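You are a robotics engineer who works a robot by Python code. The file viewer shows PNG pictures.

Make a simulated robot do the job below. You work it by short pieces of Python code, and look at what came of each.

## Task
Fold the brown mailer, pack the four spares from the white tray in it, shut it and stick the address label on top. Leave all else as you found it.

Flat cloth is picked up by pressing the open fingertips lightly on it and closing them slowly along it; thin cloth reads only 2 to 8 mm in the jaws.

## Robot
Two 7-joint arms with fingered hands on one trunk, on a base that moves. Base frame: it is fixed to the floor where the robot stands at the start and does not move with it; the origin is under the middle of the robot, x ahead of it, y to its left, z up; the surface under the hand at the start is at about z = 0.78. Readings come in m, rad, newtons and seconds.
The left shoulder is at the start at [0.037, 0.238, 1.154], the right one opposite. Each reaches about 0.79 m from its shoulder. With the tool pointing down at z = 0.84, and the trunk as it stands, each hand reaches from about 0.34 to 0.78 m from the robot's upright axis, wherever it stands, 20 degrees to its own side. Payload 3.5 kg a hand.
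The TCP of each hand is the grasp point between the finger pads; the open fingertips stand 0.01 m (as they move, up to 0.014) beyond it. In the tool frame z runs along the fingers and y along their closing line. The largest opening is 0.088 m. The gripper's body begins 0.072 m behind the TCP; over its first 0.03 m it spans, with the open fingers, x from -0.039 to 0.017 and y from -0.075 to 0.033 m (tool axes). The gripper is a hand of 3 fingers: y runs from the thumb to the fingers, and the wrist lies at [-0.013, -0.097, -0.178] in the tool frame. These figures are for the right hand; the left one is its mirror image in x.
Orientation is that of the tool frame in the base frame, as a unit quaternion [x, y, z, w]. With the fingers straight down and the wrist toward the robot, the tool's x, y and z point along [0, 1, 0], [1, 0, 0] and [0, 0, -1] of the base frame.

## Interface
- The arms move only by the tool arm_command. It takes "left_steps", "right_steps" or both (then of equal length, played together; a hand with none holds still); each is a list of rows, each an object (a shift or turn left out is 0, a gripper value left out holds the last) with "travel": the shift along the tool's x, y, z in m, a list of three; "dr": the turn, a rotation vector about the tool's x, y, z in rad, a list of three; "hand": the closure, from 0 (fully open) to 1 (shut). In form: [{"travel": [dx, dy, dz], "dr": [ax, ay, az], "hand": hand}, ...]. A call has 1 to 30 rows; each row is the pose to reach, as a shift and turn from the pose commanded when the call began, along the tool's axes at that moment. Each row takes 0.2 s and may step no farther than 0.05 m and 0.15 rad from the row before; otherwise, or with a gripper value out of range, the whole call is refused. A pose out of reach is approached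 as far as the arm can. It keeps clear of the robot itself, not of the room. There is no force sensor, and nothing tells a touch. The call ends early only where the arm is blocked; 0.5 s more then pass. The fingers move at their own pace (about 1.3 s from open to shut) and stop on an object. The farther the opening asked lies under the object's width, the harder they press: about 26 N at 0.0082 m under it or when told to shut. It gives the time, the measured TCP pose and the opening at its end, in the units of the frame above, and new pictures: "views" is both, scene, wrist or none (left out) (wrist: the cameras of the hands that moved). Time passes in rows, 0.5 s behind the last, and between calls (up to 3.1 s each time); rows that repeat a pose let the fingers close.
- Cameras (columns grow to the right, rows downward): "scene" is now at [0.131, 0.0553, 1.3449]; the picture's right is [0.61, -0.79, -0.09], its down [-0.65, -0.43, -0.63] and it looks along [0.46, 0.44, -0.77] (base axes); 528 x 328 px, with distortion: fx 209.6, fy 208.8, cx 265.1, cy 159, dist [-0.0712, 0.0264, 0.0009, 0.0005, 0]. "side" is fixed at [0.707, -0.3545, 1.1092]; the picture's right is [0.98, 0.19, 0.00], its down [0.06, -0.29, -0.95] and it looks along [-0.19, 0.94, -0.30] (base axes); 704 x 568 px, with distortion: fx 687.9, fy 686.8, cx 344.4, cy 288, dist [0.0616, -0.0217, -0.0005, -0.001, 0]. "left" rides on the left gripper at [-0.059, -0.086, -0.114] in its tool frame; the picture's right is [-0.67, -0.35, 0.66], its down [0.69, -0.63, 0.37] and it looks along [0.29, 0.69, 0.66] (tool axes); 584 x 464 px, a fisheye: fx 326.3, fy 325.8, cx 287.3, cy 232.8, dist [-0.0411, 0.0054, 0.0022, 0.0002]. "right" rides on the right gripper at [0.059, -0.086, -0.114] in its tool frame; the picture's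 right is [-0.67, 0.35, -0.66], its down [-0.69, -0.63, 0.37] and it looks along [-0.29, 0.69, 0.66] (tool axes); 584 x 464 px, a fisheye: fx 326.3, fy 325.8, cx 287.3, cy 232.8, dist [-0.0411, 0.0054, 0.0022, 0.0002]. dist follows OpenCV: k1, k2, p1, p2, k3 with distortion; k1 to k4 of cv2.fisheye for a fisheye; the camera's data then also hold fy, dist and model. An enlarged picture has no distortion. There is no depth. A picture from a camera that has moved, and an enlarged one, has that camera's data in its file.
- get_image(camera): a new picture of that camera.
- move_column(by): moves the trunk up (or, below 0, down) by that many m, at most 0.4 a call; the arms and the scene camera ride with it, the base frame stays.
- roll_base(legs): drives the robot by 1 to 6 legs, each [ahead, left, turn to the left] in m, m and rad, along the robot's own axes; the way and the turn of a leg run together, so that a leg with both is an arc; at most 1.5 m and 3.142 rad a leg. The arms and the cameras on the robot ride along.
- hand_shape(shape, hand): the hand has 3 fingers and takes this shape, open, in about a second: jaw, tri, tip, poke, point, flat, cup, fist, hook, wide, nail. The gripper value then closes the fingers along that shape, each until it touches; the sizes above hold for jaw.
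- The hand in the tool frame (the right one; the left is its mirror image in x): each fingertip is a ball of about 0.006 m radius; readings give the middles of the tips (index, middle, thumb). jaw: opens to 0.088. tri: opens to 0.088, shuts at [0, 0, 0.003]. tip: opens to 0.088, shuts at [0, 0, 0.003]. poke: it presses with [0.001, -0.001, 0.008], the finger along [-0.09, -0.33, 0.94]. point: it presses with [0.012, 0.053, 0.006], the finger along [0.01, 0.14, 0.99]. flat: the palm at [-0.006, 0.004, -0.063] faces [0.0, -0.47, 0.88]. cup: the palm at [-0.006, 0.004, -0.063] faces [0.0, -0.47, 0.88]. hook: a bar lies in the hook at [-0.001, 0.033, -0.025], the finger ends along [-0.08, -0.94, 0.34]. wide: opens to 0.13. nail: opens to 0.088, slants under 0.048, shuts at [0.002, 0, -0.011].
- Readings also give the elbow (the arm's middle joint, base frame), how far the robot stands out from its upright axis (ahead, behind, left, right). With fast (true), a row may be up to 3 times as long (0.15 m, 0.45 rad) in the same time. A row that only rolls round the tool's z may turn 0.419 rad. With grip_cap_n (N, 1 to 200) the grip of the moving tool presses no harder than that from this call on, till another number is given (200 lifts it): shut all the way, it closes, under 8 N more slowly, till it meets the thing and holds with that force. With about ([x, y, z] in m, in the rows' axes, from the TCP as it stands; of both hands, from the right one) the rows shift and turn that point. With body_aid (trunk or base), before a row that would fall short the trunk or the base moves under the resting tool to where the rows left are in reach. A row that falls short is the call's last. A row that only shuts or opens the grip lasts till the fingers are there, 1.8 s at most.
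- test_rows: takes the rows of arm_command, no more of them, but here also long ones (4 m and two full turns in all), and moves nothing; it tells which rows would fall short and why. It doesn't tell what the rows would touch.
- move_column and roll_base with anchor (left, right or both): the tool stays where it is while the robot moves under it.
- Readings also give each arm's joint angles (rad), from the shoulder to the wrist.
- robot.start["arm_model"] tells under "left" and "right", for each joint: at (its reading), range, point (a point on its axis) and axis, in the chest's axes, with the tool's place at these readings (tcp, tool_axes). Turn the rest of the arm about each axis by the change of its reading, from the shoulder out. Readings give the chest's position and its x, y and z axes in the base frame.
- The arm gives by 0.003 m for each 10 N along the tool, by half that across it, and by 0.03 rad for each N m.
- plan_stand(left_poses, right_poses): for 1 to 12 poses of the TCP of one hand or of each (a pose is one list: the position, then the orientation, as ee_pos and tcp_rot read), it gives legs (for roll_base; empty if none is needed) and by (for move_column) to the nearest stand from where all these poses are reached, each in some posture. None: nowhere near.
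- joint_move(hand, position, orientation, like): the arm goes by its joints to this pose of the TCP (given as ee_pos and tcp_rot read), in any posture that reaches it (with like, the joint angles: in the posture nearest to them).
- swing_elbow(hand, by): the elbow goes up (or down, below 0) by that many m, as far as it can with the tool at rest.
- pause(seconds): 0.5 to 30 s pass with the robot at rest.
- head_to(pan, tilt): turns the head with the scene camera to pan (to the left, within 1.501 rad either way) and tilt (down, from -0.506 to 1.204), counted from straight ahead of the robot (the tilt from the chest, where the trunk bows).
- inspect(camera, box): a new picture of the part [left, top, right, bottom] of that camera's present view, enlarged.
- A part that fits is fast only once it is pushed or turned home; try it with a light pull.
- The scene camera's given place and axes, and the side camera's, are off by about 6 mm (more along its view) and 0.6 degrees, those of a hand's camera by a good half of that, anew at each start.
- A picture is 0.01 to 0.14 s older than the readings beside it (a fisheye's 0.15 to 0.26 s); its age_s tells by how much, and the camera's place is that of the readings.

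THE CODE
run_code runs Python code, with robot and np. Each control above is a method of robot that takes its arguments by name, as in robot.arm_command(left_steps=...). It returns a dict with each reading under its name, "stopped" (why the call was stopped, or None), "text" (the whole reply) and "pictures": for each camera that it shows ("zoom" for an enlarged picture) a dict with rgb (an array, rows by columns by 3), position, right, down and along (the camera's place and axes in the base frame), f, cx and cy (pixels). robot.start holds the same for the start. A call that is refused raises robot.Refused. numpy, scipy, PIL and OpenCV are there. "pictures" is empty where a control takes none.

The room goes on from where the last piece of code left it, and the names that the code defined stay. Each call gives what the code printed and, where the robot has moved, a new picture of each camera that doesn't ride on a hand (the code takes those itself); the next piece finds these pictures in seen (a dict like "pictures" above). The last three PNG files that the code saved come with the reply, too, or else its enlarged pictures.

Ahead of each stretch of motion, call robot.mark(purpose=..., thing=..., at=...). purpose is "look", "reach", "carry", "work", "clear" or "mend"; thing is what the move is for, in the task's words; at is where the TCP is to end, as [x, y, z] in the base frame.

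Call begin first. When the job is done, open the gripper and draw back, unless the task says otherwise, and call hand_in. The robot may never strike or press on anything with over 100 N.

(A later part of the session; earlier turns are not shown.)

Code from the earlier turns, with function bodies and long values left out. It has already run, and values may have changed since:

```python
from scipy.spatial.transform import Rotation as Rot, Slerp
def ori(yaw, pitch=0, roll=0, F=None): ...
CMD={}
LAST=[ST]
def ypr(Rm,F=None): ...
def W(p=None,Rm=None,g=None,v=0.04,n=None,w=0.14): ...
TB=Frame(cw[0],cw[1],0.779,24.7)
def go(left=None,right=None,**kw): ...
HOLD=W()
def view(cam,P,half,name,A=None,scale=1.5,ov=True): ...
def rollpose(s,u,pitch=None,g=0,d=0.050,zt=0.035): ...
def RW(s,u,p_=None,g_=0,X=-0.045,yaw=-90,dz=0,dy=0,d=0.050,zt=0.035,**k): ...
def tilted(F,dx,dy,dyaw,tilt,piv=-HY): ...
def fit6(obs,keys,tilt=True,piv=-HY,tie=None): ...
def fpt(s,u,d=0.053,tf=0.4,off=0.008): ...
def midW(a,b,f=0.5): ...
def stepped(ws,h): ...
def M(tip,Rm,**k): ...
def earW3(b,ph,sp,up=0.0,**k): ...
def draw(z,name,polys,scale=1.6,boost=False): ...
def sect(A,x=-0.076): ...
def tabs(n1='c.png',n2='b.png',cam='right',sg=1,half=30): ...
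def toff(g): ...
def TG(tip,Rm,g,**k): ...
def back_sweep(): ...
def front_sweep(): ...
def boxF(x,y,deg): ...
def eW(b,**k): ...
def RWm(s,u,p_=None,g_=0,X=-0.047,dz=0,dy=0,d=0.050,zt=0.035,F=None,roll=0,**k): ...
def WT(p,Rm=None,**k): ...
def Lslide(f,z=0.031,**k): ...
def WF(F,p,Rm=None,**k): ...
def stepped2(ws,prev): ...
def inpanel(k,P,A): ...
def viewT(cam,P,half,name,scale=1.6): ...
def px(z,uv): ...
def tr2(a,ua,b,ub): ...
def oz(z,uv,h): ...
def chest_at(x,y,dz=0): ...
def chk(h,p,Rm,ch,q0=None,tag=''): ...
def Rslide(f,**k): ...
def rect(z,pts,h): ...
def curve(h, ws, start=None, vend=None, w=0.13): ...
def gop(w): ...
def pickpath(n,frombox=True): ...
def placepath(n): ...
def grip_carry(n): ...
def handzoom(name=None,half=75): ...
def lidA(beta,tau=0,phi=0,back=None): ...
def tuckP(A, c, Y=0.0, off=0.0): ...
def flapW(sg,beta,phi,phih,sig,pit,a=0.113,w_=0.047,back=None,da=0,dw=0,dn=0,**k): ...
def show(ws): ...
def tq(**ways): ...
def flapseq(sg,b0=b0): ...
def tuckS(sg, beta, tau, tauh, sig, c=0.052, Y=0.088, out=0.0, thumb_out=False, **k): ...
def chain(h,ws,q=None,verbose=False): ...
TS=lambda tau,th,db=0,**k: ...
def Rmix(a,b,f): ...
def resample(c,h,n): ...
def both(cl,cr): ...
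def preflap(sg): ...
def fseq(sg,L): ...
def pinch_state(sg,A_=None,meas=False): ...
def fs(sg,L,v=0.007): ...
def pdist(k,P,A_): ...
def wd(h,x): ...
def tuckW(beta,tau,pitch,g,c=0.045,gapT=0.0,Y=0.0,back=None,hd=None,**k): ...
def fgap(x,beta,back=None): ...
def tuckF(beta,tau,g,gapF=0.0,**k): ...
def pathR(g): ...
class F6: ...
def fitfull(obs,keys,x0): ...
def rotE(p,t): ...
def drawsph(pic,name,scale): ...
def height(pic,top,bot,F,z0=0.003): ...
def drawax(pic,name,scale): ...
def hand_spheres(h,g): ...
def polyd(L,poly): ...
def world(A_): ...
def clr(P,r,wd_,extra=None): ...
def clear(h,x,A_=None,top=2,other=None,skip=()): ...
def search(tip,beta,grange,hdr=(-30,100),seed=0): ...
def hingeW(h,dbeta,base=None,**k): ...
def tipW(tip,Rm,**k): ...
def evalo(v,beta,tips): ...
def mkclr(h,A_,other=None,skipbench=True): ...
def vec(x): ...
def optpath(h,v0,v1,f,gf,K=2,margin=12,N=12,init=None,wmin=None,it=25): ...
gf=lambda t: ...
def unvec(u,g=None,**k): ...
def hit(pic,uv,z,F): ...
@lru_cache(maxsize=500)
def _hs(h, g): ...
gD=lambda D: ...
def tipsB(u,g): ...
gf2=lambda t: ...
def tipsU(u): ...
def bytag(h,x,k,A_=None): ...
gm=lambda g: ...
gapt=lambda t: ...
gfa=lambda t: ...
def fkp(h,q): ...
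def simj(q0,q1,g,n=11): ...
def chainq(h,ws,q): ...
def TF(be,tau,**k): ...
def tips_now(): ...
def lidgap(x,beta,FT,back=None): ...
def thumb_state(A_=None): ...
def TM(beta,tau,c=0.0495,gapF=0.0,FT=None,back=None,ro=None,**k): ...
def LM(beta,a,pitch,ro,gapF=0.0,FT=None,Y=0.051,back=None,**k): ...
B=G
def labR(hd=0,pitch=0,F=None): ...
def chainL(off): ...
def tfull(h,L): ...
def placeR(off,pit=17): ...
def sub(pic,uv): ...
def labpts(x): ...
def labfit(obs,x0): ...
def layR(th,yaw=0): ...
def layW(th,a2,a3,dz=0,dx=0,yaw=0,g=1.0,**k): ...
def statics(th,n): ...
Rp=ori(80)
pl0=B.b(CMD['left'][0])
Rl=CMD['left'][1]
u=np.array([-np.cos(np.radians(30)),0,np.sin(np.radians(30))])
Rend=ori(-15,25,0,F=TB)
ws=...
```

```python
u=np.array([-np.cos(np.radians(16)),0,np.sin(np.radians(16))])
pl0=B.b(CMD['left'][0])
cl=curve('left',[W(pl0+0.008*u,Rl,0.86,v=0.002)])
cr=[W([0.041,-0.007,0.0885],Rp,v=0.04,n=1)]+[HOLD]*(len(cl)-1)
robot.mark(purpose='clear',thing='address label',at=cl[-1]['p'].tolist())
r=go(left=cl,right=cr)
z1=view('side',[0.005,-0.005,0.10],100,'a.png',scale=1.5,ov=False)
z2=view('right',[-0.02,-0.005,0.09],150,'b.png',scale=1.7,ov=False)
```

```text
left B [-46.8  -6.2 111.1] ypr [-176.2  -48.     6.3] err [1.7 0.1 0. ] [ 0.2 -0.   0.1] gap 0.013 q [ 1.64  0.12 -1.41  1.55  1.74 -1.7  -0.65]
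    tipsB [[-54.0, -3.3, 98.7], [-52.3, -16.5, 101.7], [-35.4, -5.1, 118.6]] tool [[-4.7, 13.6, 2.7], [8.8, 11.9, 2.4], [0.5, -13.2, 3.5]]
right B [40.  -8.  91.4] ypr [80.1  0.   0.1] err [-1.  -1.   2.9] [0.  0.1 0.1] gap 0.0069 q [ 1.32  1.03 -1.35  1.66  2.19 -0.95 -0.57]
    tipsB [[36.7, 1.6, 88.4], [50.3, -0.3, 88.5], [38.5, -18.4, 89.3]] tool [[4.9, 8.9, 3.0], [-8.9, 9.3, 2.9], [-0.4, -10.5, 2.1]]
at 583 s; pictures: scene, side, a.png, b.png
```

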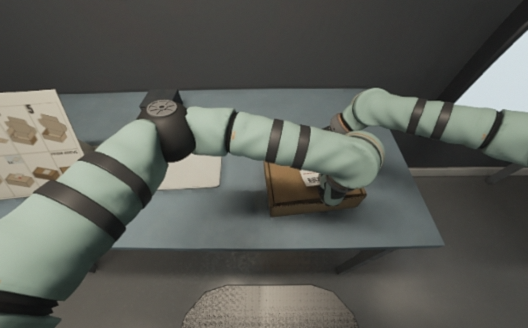

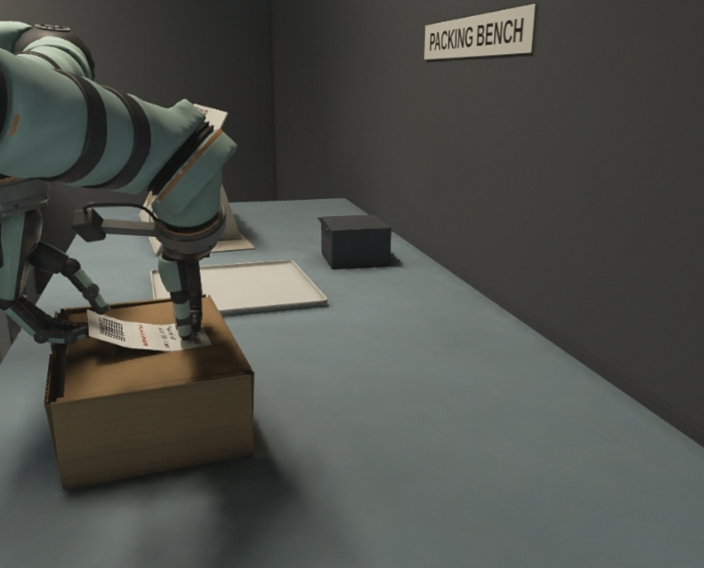

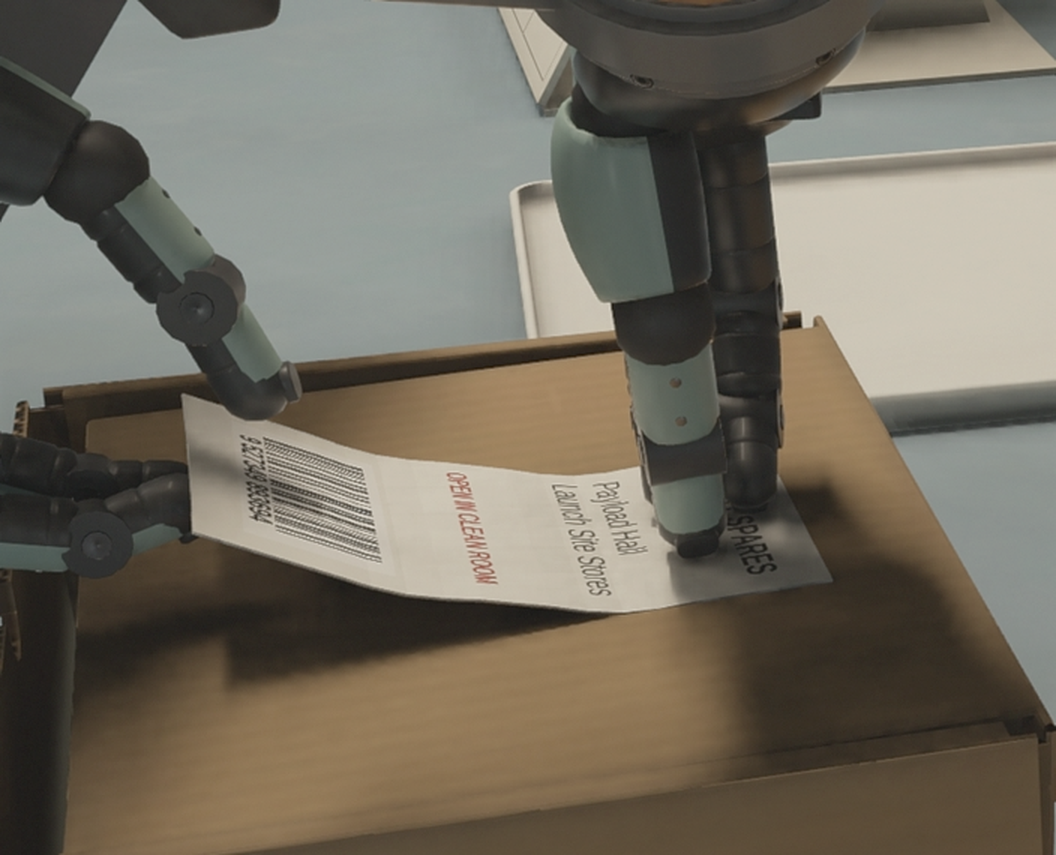

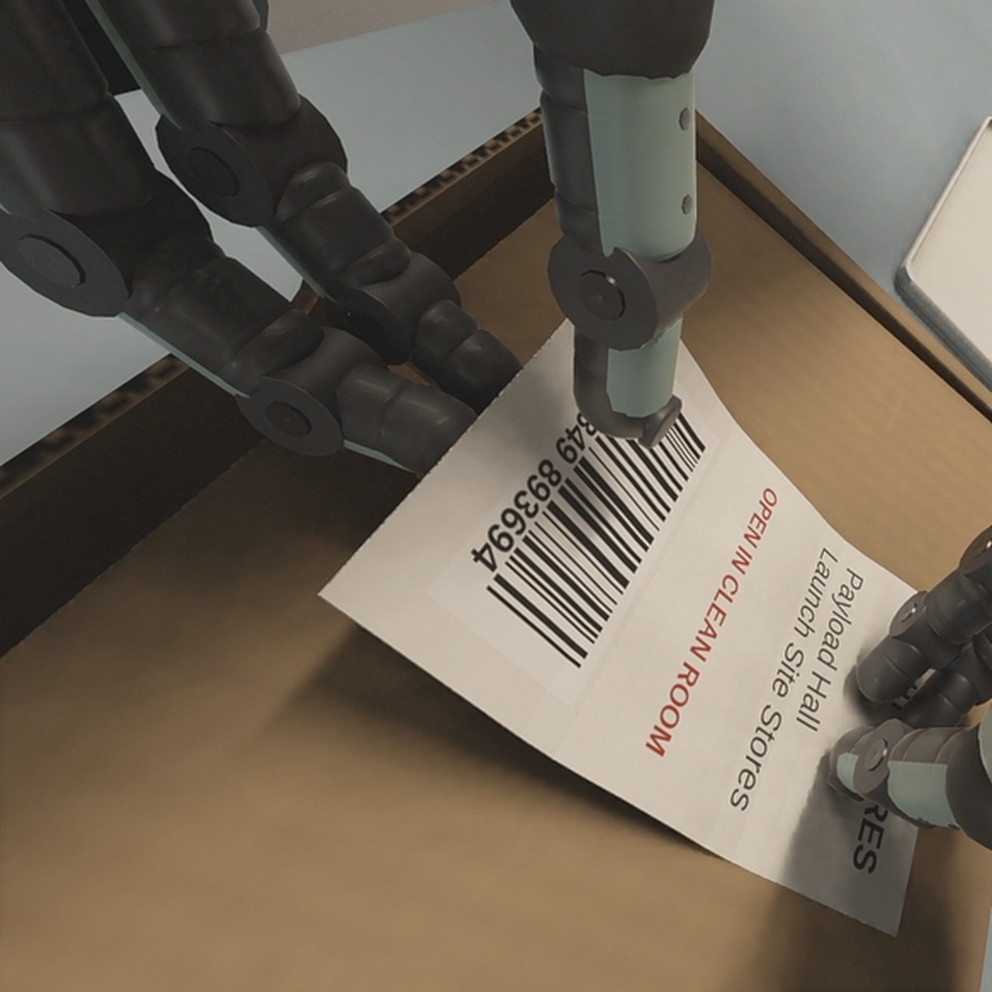

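```python
pl0=B.b(CMD['left'][0])
u=np.array([-np.cos(np.radians(25)),0,np.sin(np.radians(25))])
ws=[W(pl0+0.010*u,Rl,0.86,v=0.005),W(pl0+0.028*u+[0,0.003,0],Rl,0.86,v=0.010),W([-0.078,0.05,0.15],Rl,0.86,v=0.022),WT([0.15,0.56,0.175],Rmix(Rl,labR(-10,45),0.6),g=0.4,v=0.04),WT([0.20,0.68,0.18],labR(-10,45),g=0.0,v=0.035)]
cl=curve('left',ws)
oth=dict(p=CMD['right'][0],R=CMD['right'][1],g=gm(0.95))
print(len(cl),tq(left=cl),min(clear('left',x,top=1,other=oth)[0] for x in cl),[round(x['g'],2) for x in cl])
robot.mark(purpose='clear',thing='address label',at=cl[-1]['p'].tolist())
r=go(left=cl,right=[HOLD]*len(cl))
z1=view('side',[0.005,-0.005,0.10],100,'a.png',scale=1.5,ov=False)
z2=view('right',[-0.0,-0.005,0.085],190,'b.png',scale=1.7,ov=False)
z3=view('scene',[0.0,0,0.08],65,'c.png',scale=2,ov=False)
```

```text
15 every row is in reach (14, 'lid', 'finger') [np.float64(0.86), np.float64(0.86), np.float64(0.86), np.float64(0.86), np.float64(0.86), np.float64(0.86), np.float64(0.86), 0.72, 0.62, 0.52, 0.43, 0.32, 0.21, 0.11, 0.0]
left B [ 56.4 334.7 180.7] ypr [164.1 -45.3   0. ] err [0.6 0.2 0.7] [-0.1 -0.3  0.1] gap 0.0789 q [ 1.35  1.25 -1.13  2.11  2.   -1.74 -1.61]
    tipsB [[25.6, 348.3, 144.5], [22.0, 334.5, 143.1], [91.9, 324.6, 216.0]] tool [[-4.7, 49.2, 1.8], [9.5, 50.0, 3.0], [0.0, -51.0, 1.4]]
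right B [40.9 -5.8 90.5] ypr [80.2  0.1 -0. ] err [-0.1  1.2  2. ] [ 0.1 -0.   0.2] gap 0.0076 q [ 1.31  1.03 -1.34  1.66  2.19 -0.95 -0.58]
    tipsB [[37.8, 3.9, 87.1], [51.2, 1.8, 87.6], [39.5, -14.4, 88.7]] tool [[4.7, 9.1, 3.4], [-8.9, 9.3, 2.9], [-0.1, -8.7, 1.8]]
at 589 s; pictures: scene, side, a.png, b.png, c.png
```

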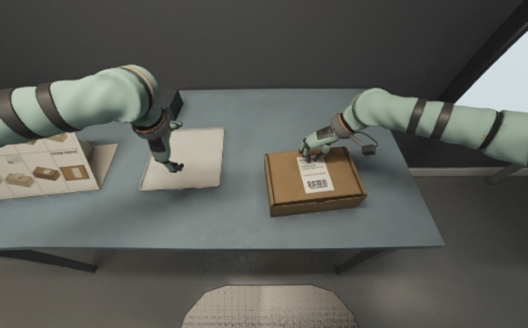

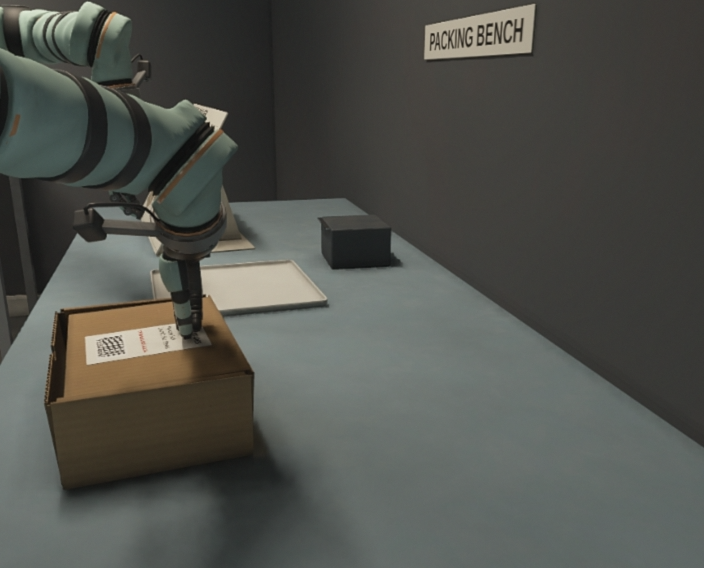

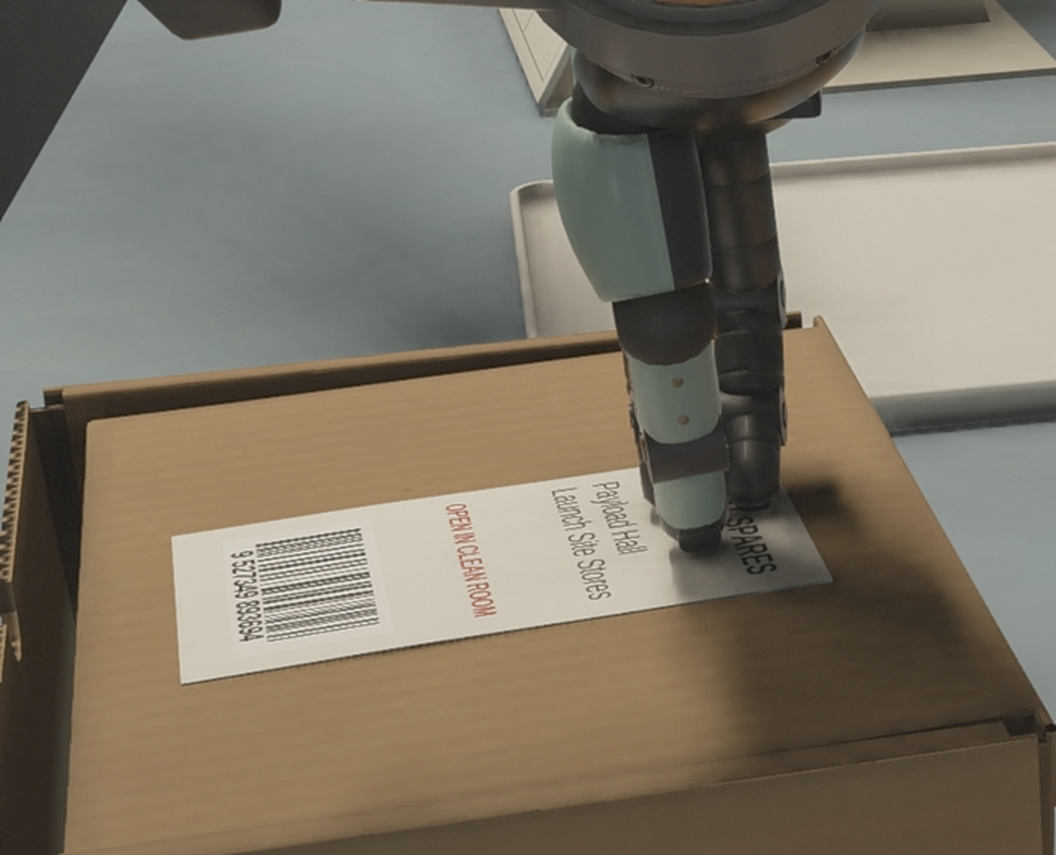

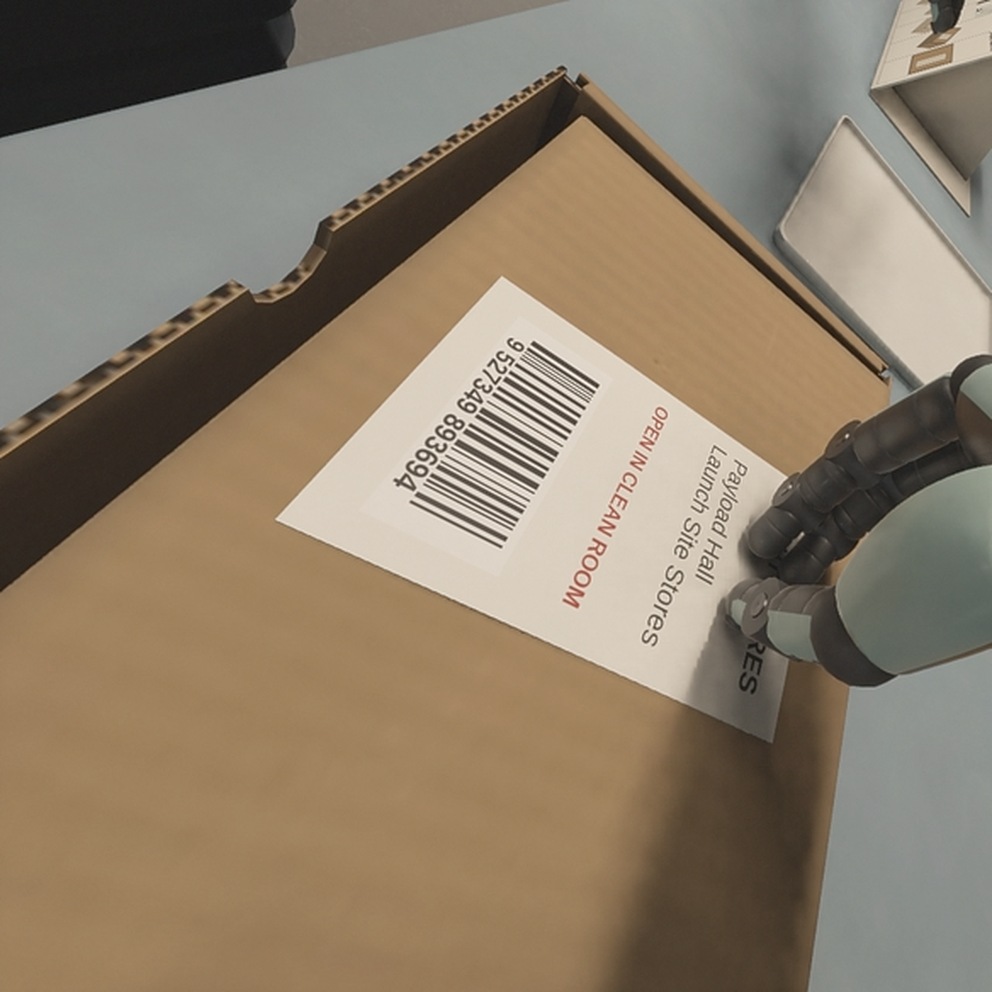

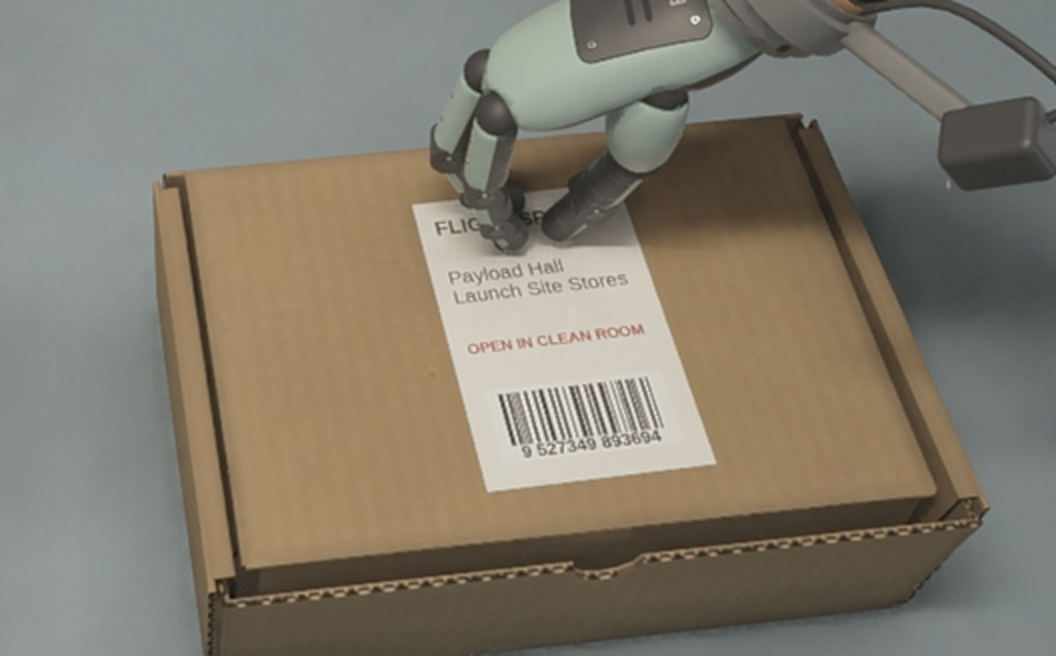

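```python
print('near',np.round(hit(z1,(181,684),0.0775,B)*1000,1),np.round(hit(z1,(172,536),0.0775,B)*1000,1),'far',np.round(hit(z1,(832,581),0.081,B)*1000,1))
def dab(x0,x1,z):
    return curve('right',[W([x0-0.002,-0.007,0.097],Rp,v=0.007),W([(x0+x1)/2,-0.007,0.102],Rp,v=0.014),W([x1,-0.007,0.097],Rp,v=0.014),W([x1,-0.007,z],Rp,v=0.003)])
cr=dab(0.041,0.000,0.0872); print(len(cr),tq(right=cr))
robot.mark(purpose='work',thing='address label (press it on the lid)',at=cr[-1]['p'].tolist())
r=go(left=[HOLD]*len(cr),right=cr)
z1=view('side',[0.005,-0.005,0.09],100,'a.png',scale=1.5,ov=False)
z3=view('scene',[0.0,0,0.08],65,'c.png',scale=2,ov=False)
```

```text
near [-54.8 -45.4  77.5] [-56.1  30.7  77.5] far [ 58.9 -44.4  81. ]
8 every row is in reach
left B [ 56.1 334.6 181. ] ypr [164.1 -45.3   0. ] err [0.3 0.1 1. ] [-0.1 -0.3  0.1] gap 0.0789 q [ 1.33  1.24 -1.11  2.11  2.   -1.76 -1.6 ]
    tipsB [[25.4, 348.2, 144.8], [21.8, 334.5, 143.4], [91.6, 324.5, 216.3]] tool [[-4.7, 49.2, 1.8], [9.5, 50.0, 3.0], [0.0, -51.0, 1.4]]
right B [-1.3 -3.6 89. ] ypr [80.1 -0.   0. ] err [-1.3  3.4  1.8] [0.  0.  0.1] gap 0.007 q [ 1.31  1.12 -1.39  1.85  2.08 -0.85 -0.49]
    tipsB [[-4.4, 5.9, 85.8], [9.1, 4.0, 86.1], [-3.3, -13.8, 85.6]] tool [[4.7, 8.8, 3.2], [-8.9, 9.3, 2.9], [0.2, -10.4, 3.4]]
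at 595 s; pictures: scene, side, a.png, c.png
```

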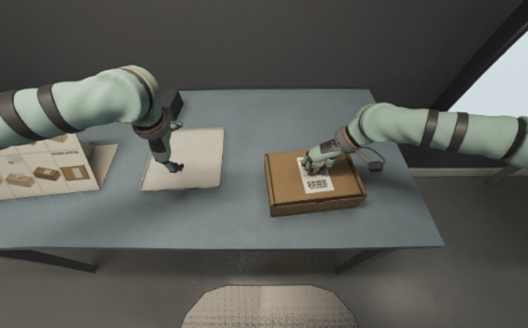

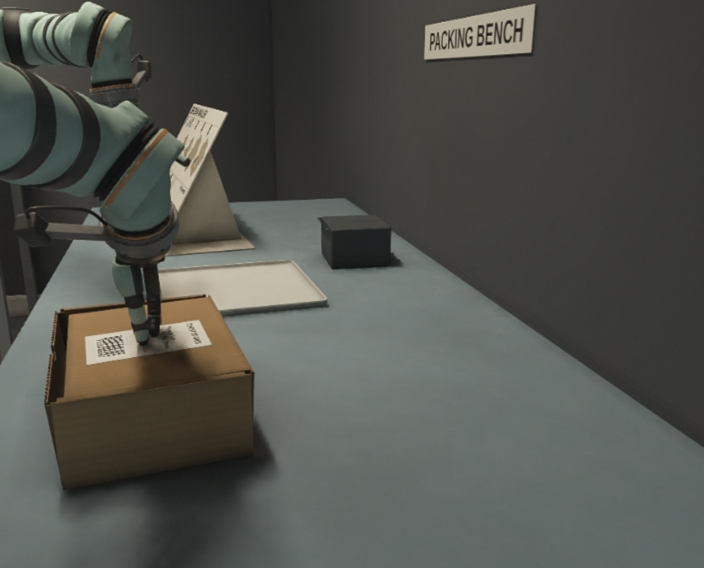

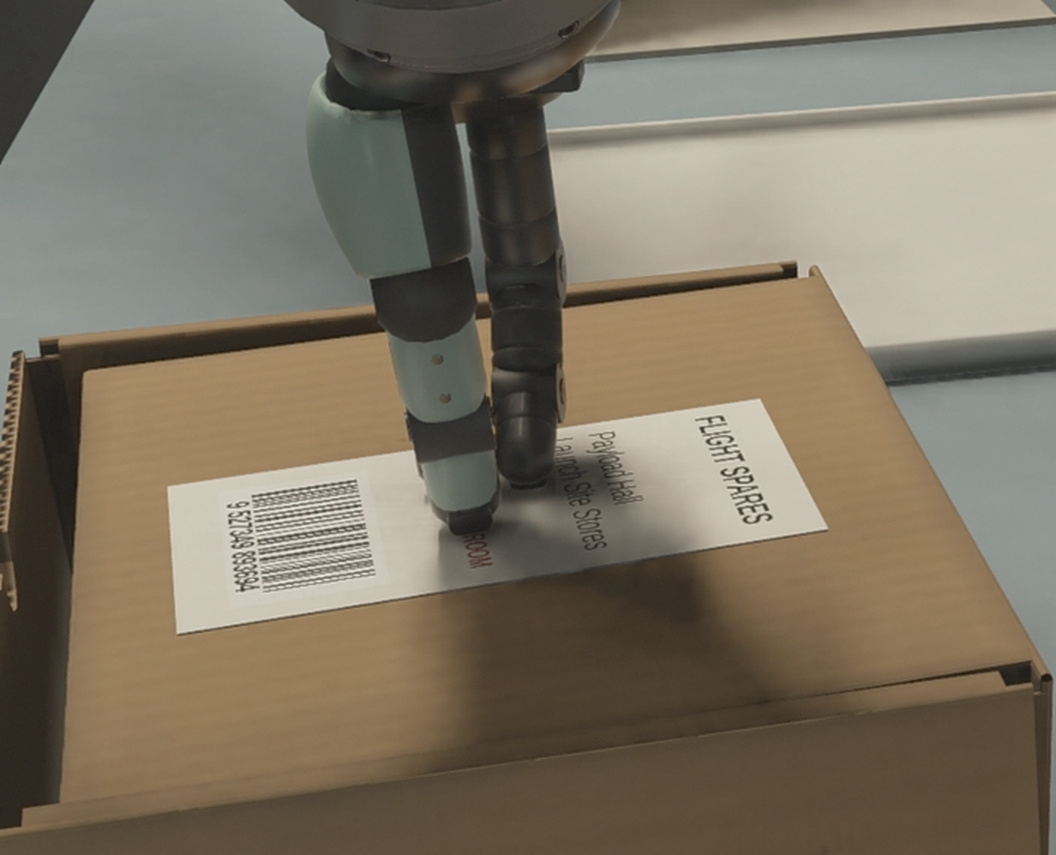

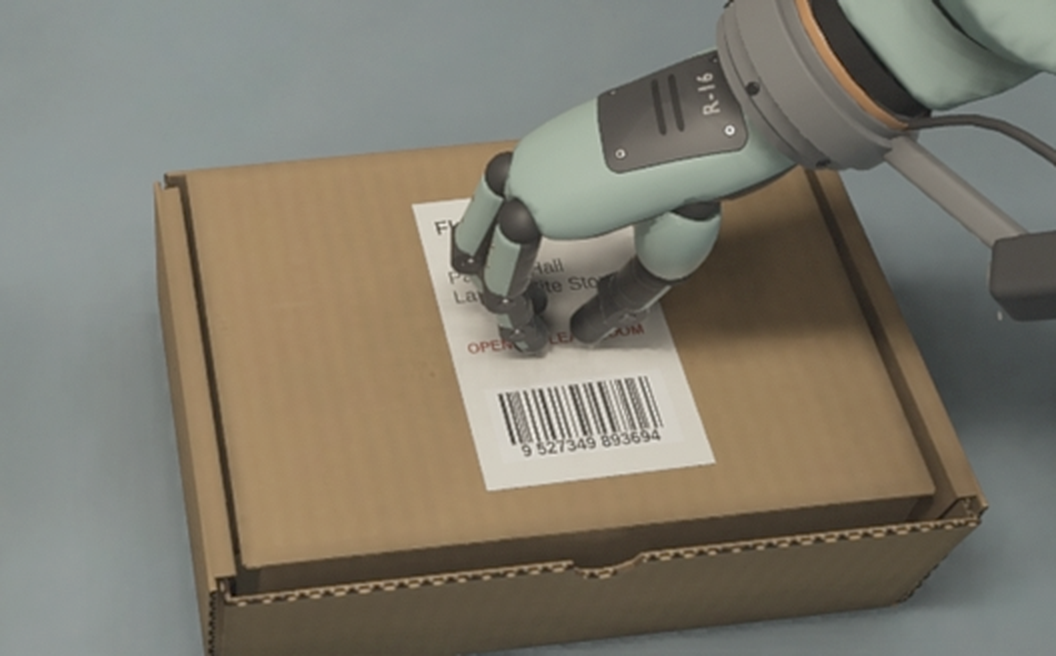

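```python
cr=curve('right',[W([-0.002,-0.007,0.095],Rp,v=0.007),W([-0.019,-0.008,0.100],Rp,v=0.014),W([-0.038,-0.009,0.095],Rp,v=0.014),W([-0.038,-0.009,0.0848],Rp,v=0.003)])
print(len(cr),tq(right=cr),min(clear('right',dict(x,g=gm(0.95)),top=1,skip=('lid',))[0] for x in cr))
robot.mark(purpose='work',thing='address label (press it on the lid)',at=cr[-1]['p'].tolist())
r=go(left=[HOLD]*len(cr),right=cr)
z1=view('side',[0.005,-0.005,0.09],100,'a.png',scale=1.5,ov=False)
z2=view('right',[-0.0,-0.005,0.08],190,'b.png',scale=1.7,ov=False)
z3=view('scene',[0.0,0,0.08],65,'c.png',scale=2,ov=False)
```

```text
8 every row is in reach (23, 'tuck', 'finger')
left B [ 56.3 334.8 180.7] ypr [164.1 -45.3   0. ] err [0.5 0.4 0.7] [-0.1 -0.3  0.1] gap 0.0789 q [ 1.33  1.24 -1.11  2.11  2.   -1.76 -1.6 ]
    tipsB [[25.5, 348.5, 144.5], [21.9, 334.7, 143.1], [91.7, 324.8, 216.0]] tool [[-4.7, 49.2, 1.8], [9.5, 50.0, 3.0], [0.0, -51.0, 1.4]]
right B [-39.3  -6.6  88.2] ypr [80.1 -0.   0. ] err [-1.3  2.4  3.4] [0.  0.  0.1] gap 0.0066 q [ 1.28  1.2  -1.41  2.01  1.97 -0.79 -0.41]
    tipsB [[-42.4, 2.9, 85.0], [-28.9, 1.1, 85.3], [-41.0, -15.4, 86.5]] tool [[4.7, 8.8, 3.2], [-8.9, 9.3, 2.9], [0.2, -9.0, 1.7]]
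at 601 s; pictures: scene, side, a.png, b.png, c.png
```

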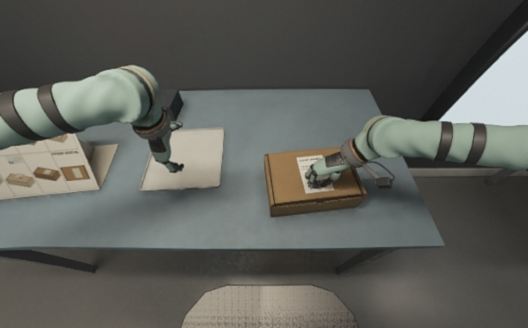

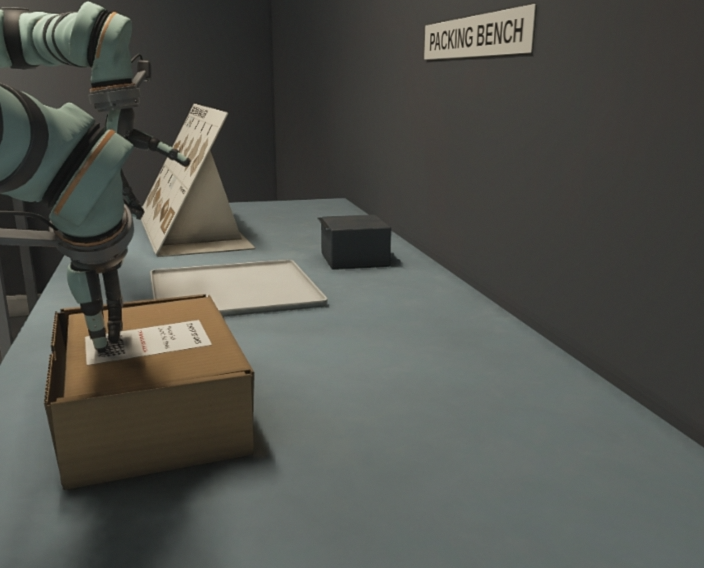

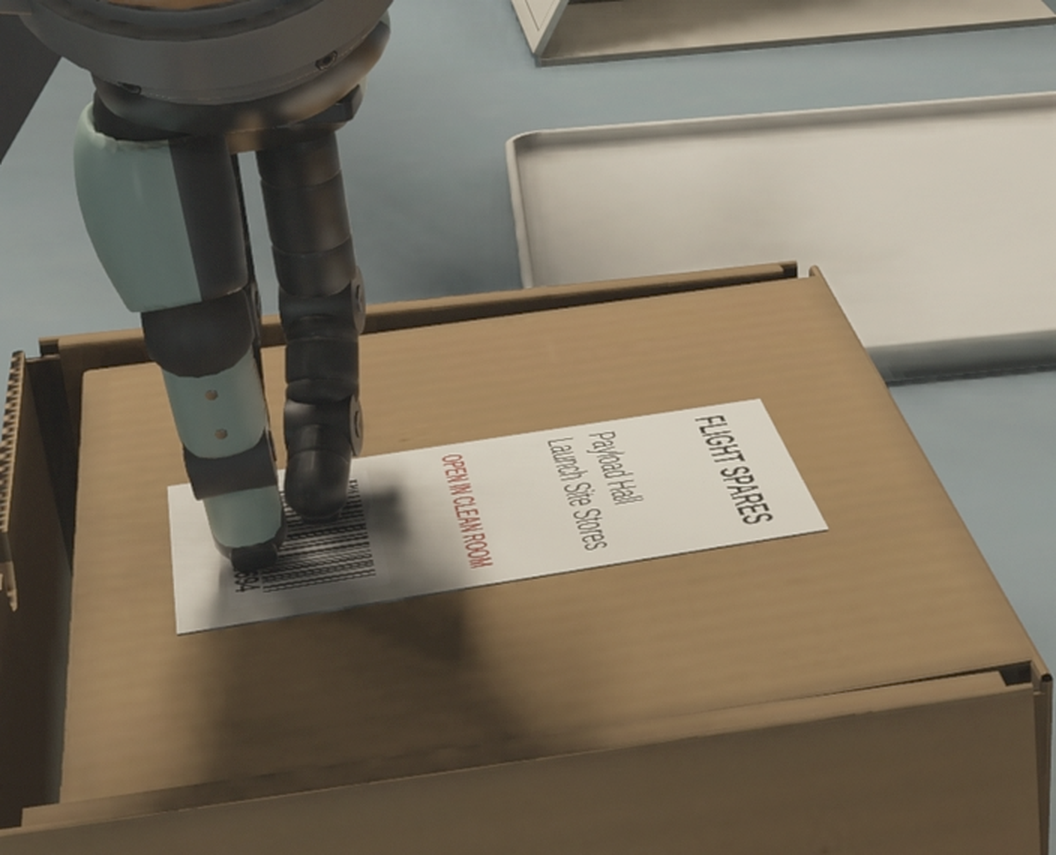

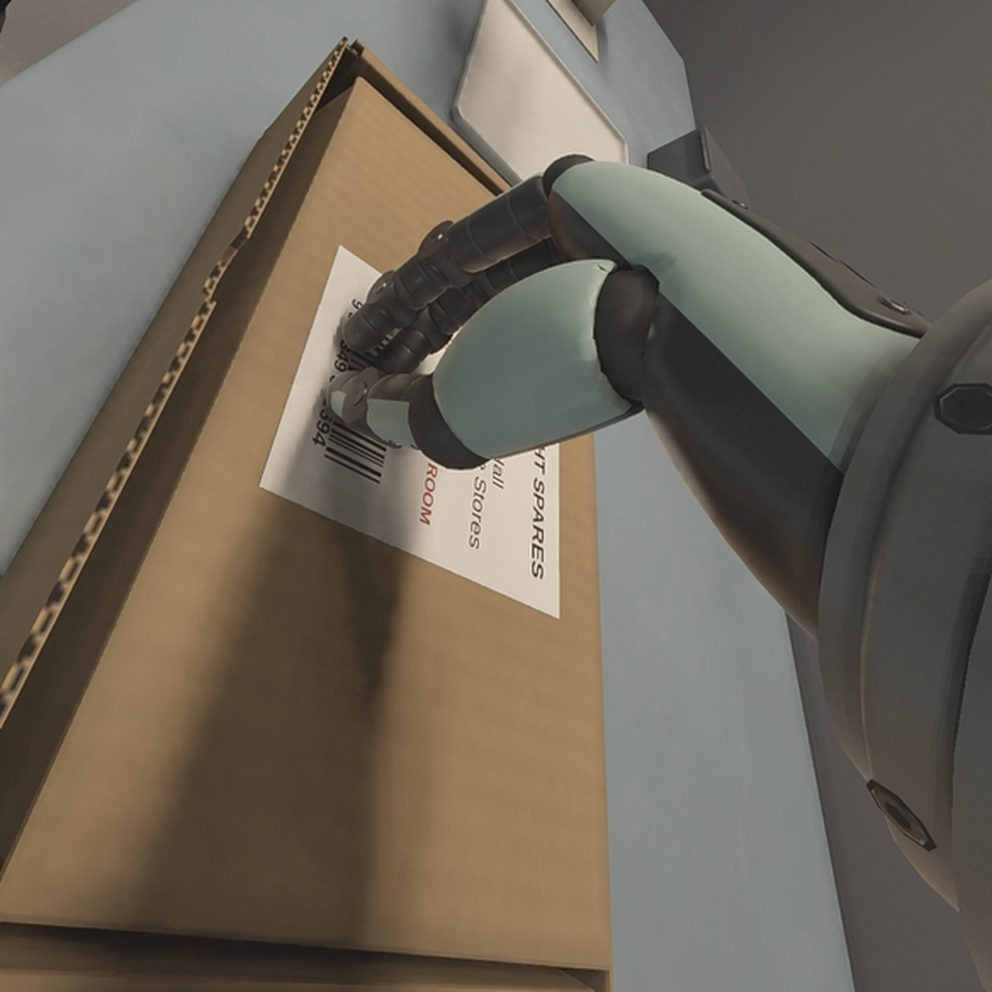

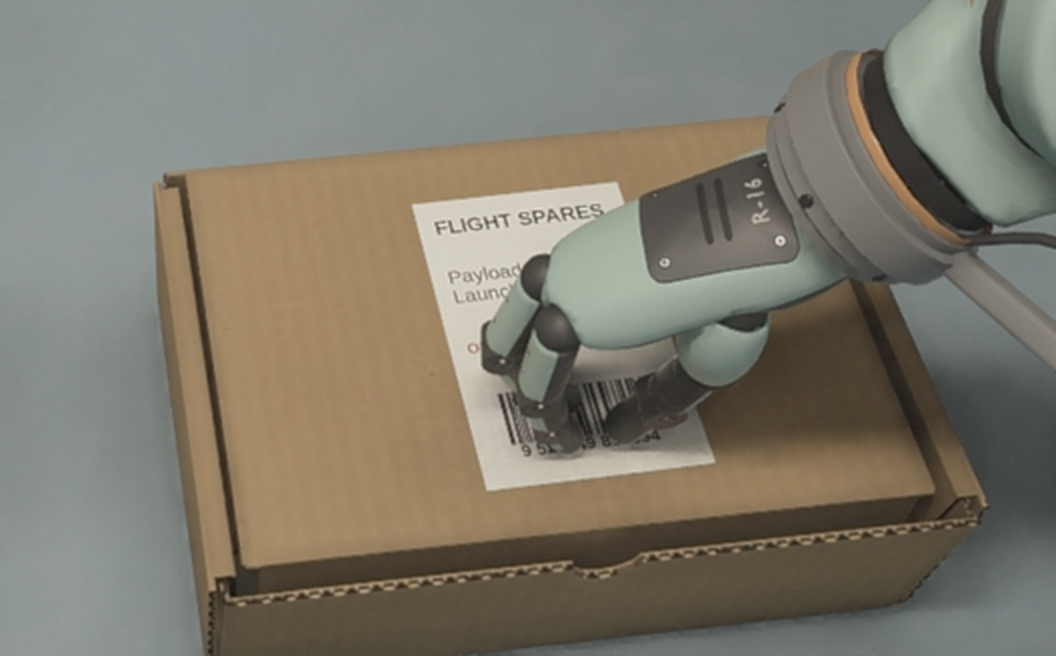

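```python
ws=[W([-0.038,-0.009,0.095],Rp,0.95,v=0.004),W([-0.036,-0.02,0.125],Rp,0.95,v=0.014),W([-0.015,-0.12,0.18],ori(68),0.45,v=0.03),W([0.0,-0.20,0.20],ori(58),0.0,v=0.028)]
cr=curve('right',ws)
print(len(cr),tq(right=cr),[clear('right',dict(x,g=max(gm(x['g']),0)),top=1)[0][0] for x in cr])
robot.mark(purpose='clear',thing='brown mailer',at=cr[-1]['p'].tolist())
r=go(left=[HOLD]*len(cr),right=cr,grip_cap_n=200)
z1=view('side',[0.005,-0.005,0.06],130,'a.png',scale=1.5,ov=False)
z2=view('right',[-0.0,-0.005,0.08],170,'b.png',scale=1.7,ov=False)
z3=view('scene',[0.0,0,0.07],65,'c.png',scale=2,ov=False)
```

```text
12 every row is in reach [-4, 1, 8, 21, 35, 50, 65, 80, 90, 98, 106, 116]
left B [ 55.7 335.5 181. ] ypr [164.1 -45.3   0. ] err [-0.1  1.1  1. ] [-0.1 -0.3  0.1] gap 0.0789 q [ 1.33  1.24 -1.11  2.11  2.   -1.76 -1.6 ]
    tipsB [[25.0, 349.1, 144.8], [21.4, 335.4, 143.4], [91.2, 325.4, 216.3]] tool [[-4.7, 49.2, 1.8], [9.5, 50.0, 3.0], [0.0, -51.0, 1.4]]
right B [  -0.3 -200.9  200. ] ypr [58.1 -0.1 -0.1] err [-0.3 -0.9 -0. ] [-0.2 -0.   0.1] gap 0.1295 q [ 1.3   1.63 -1.25  1.8   2.49 -1.05 -0.59]
    tipsB [[33.3, -137.3, 212.1], [45.9, -145.8, 210.7], [-36.8, -261.0, 213.4]] tool [[5.0, 71.7, -12.3], [-10.2, 71.2, -10.8], [-0.9, -70.3, -13.3]]
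at 610 s; pictures: scene, side, a.png, b.png, c.png
```

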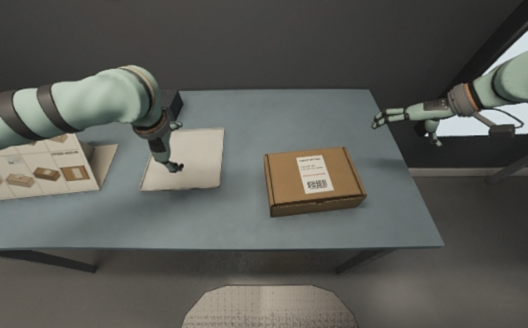

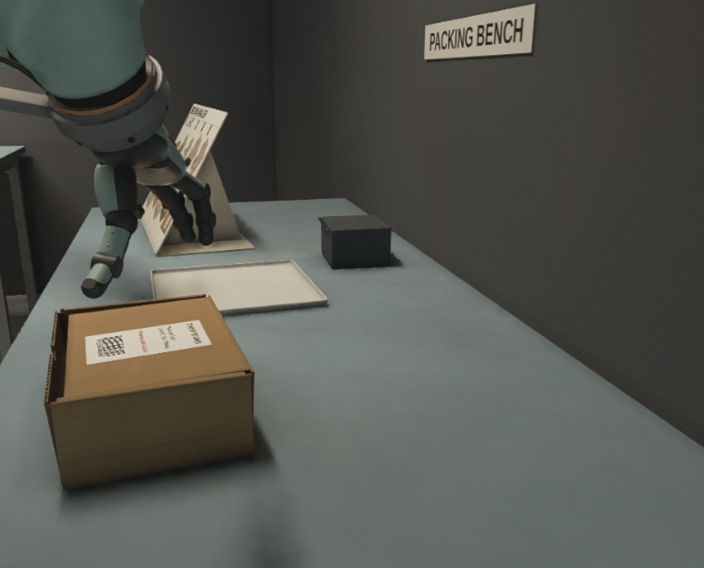

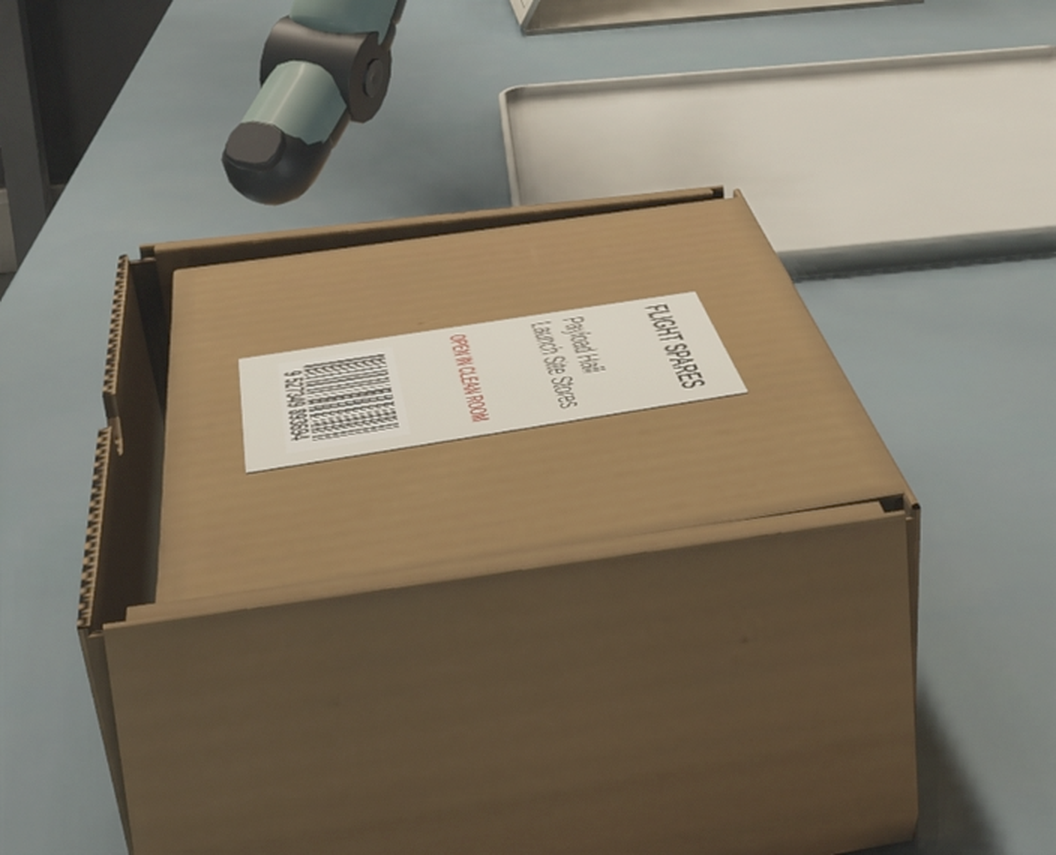

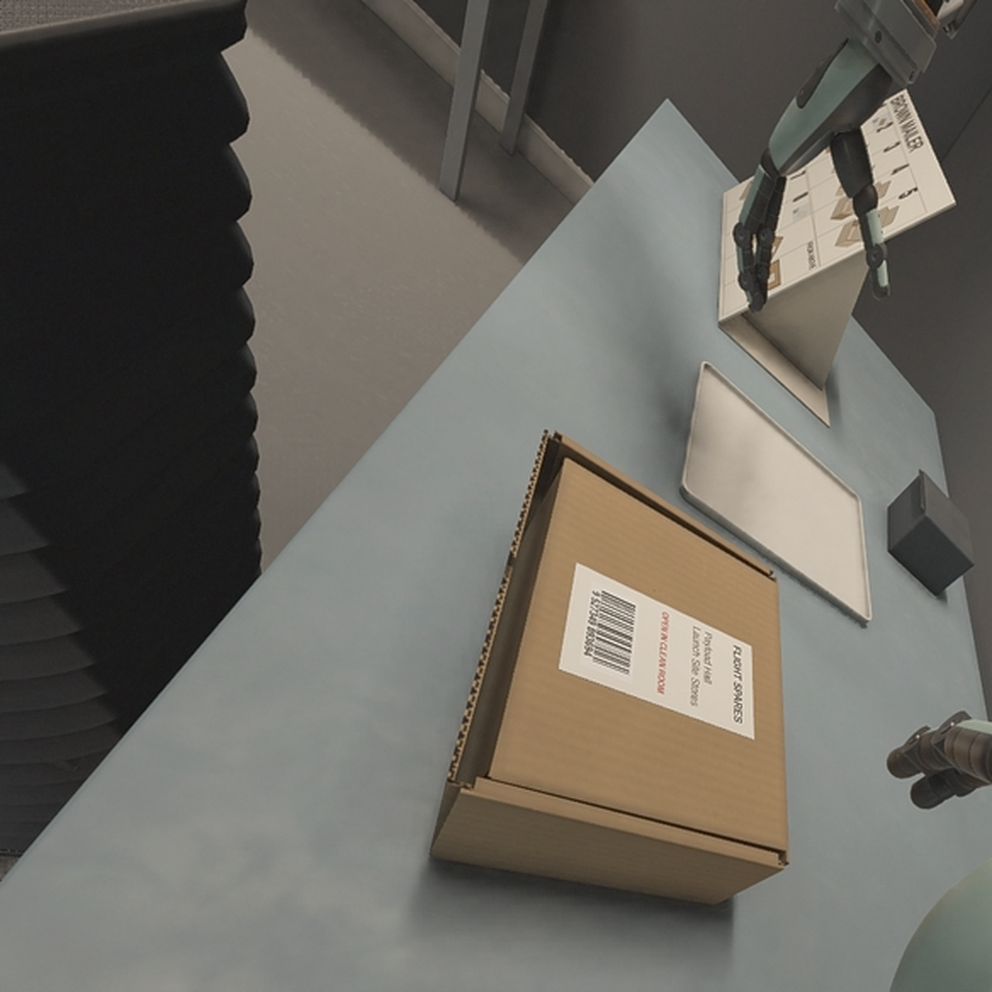

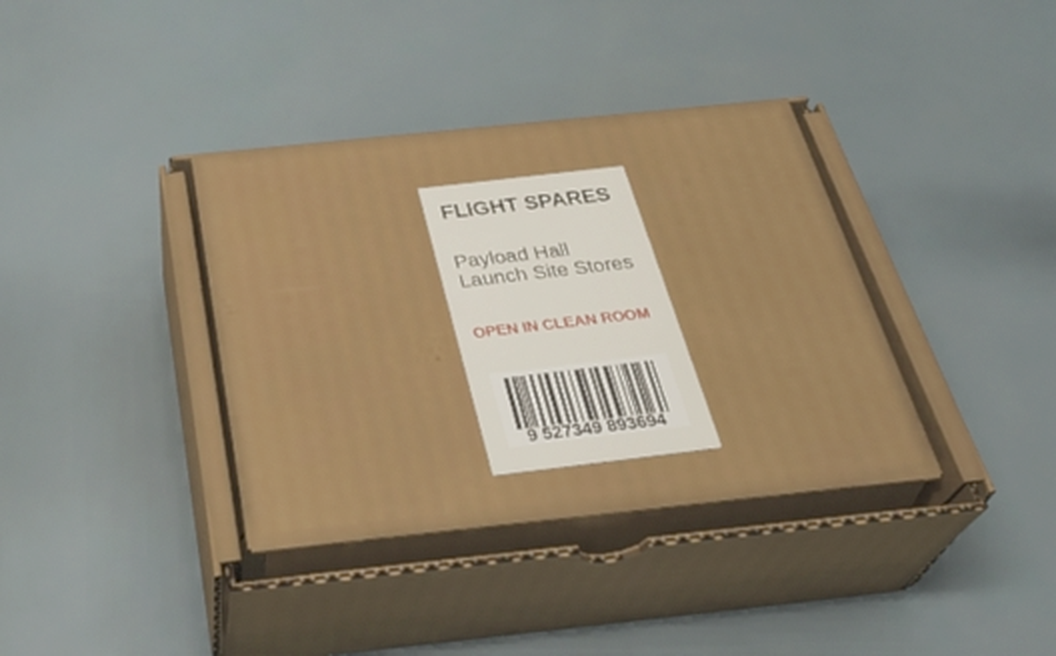

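```python
zc=viewT('scene',[0.23,1.15,0.11],75,'a.png',scale=2.2)
s0=robot.start['pictures']['side']['rgb']; s1=robot.get_image(camera='side')['pictures']['side']['rgb']
from PIL import Image
Image.fromarray(np.vstack([s0[90:340,60:460],s1[90:340,60:460]])).resize((880,1100),Image.LANCZOS).save('b.png')
z1=view('side',[0.0,-0.043,0.08],70,'c.png',scale=1.5,ov=False)
```

```text
at 613 s; pictures: a.png, b.png, c.png
```

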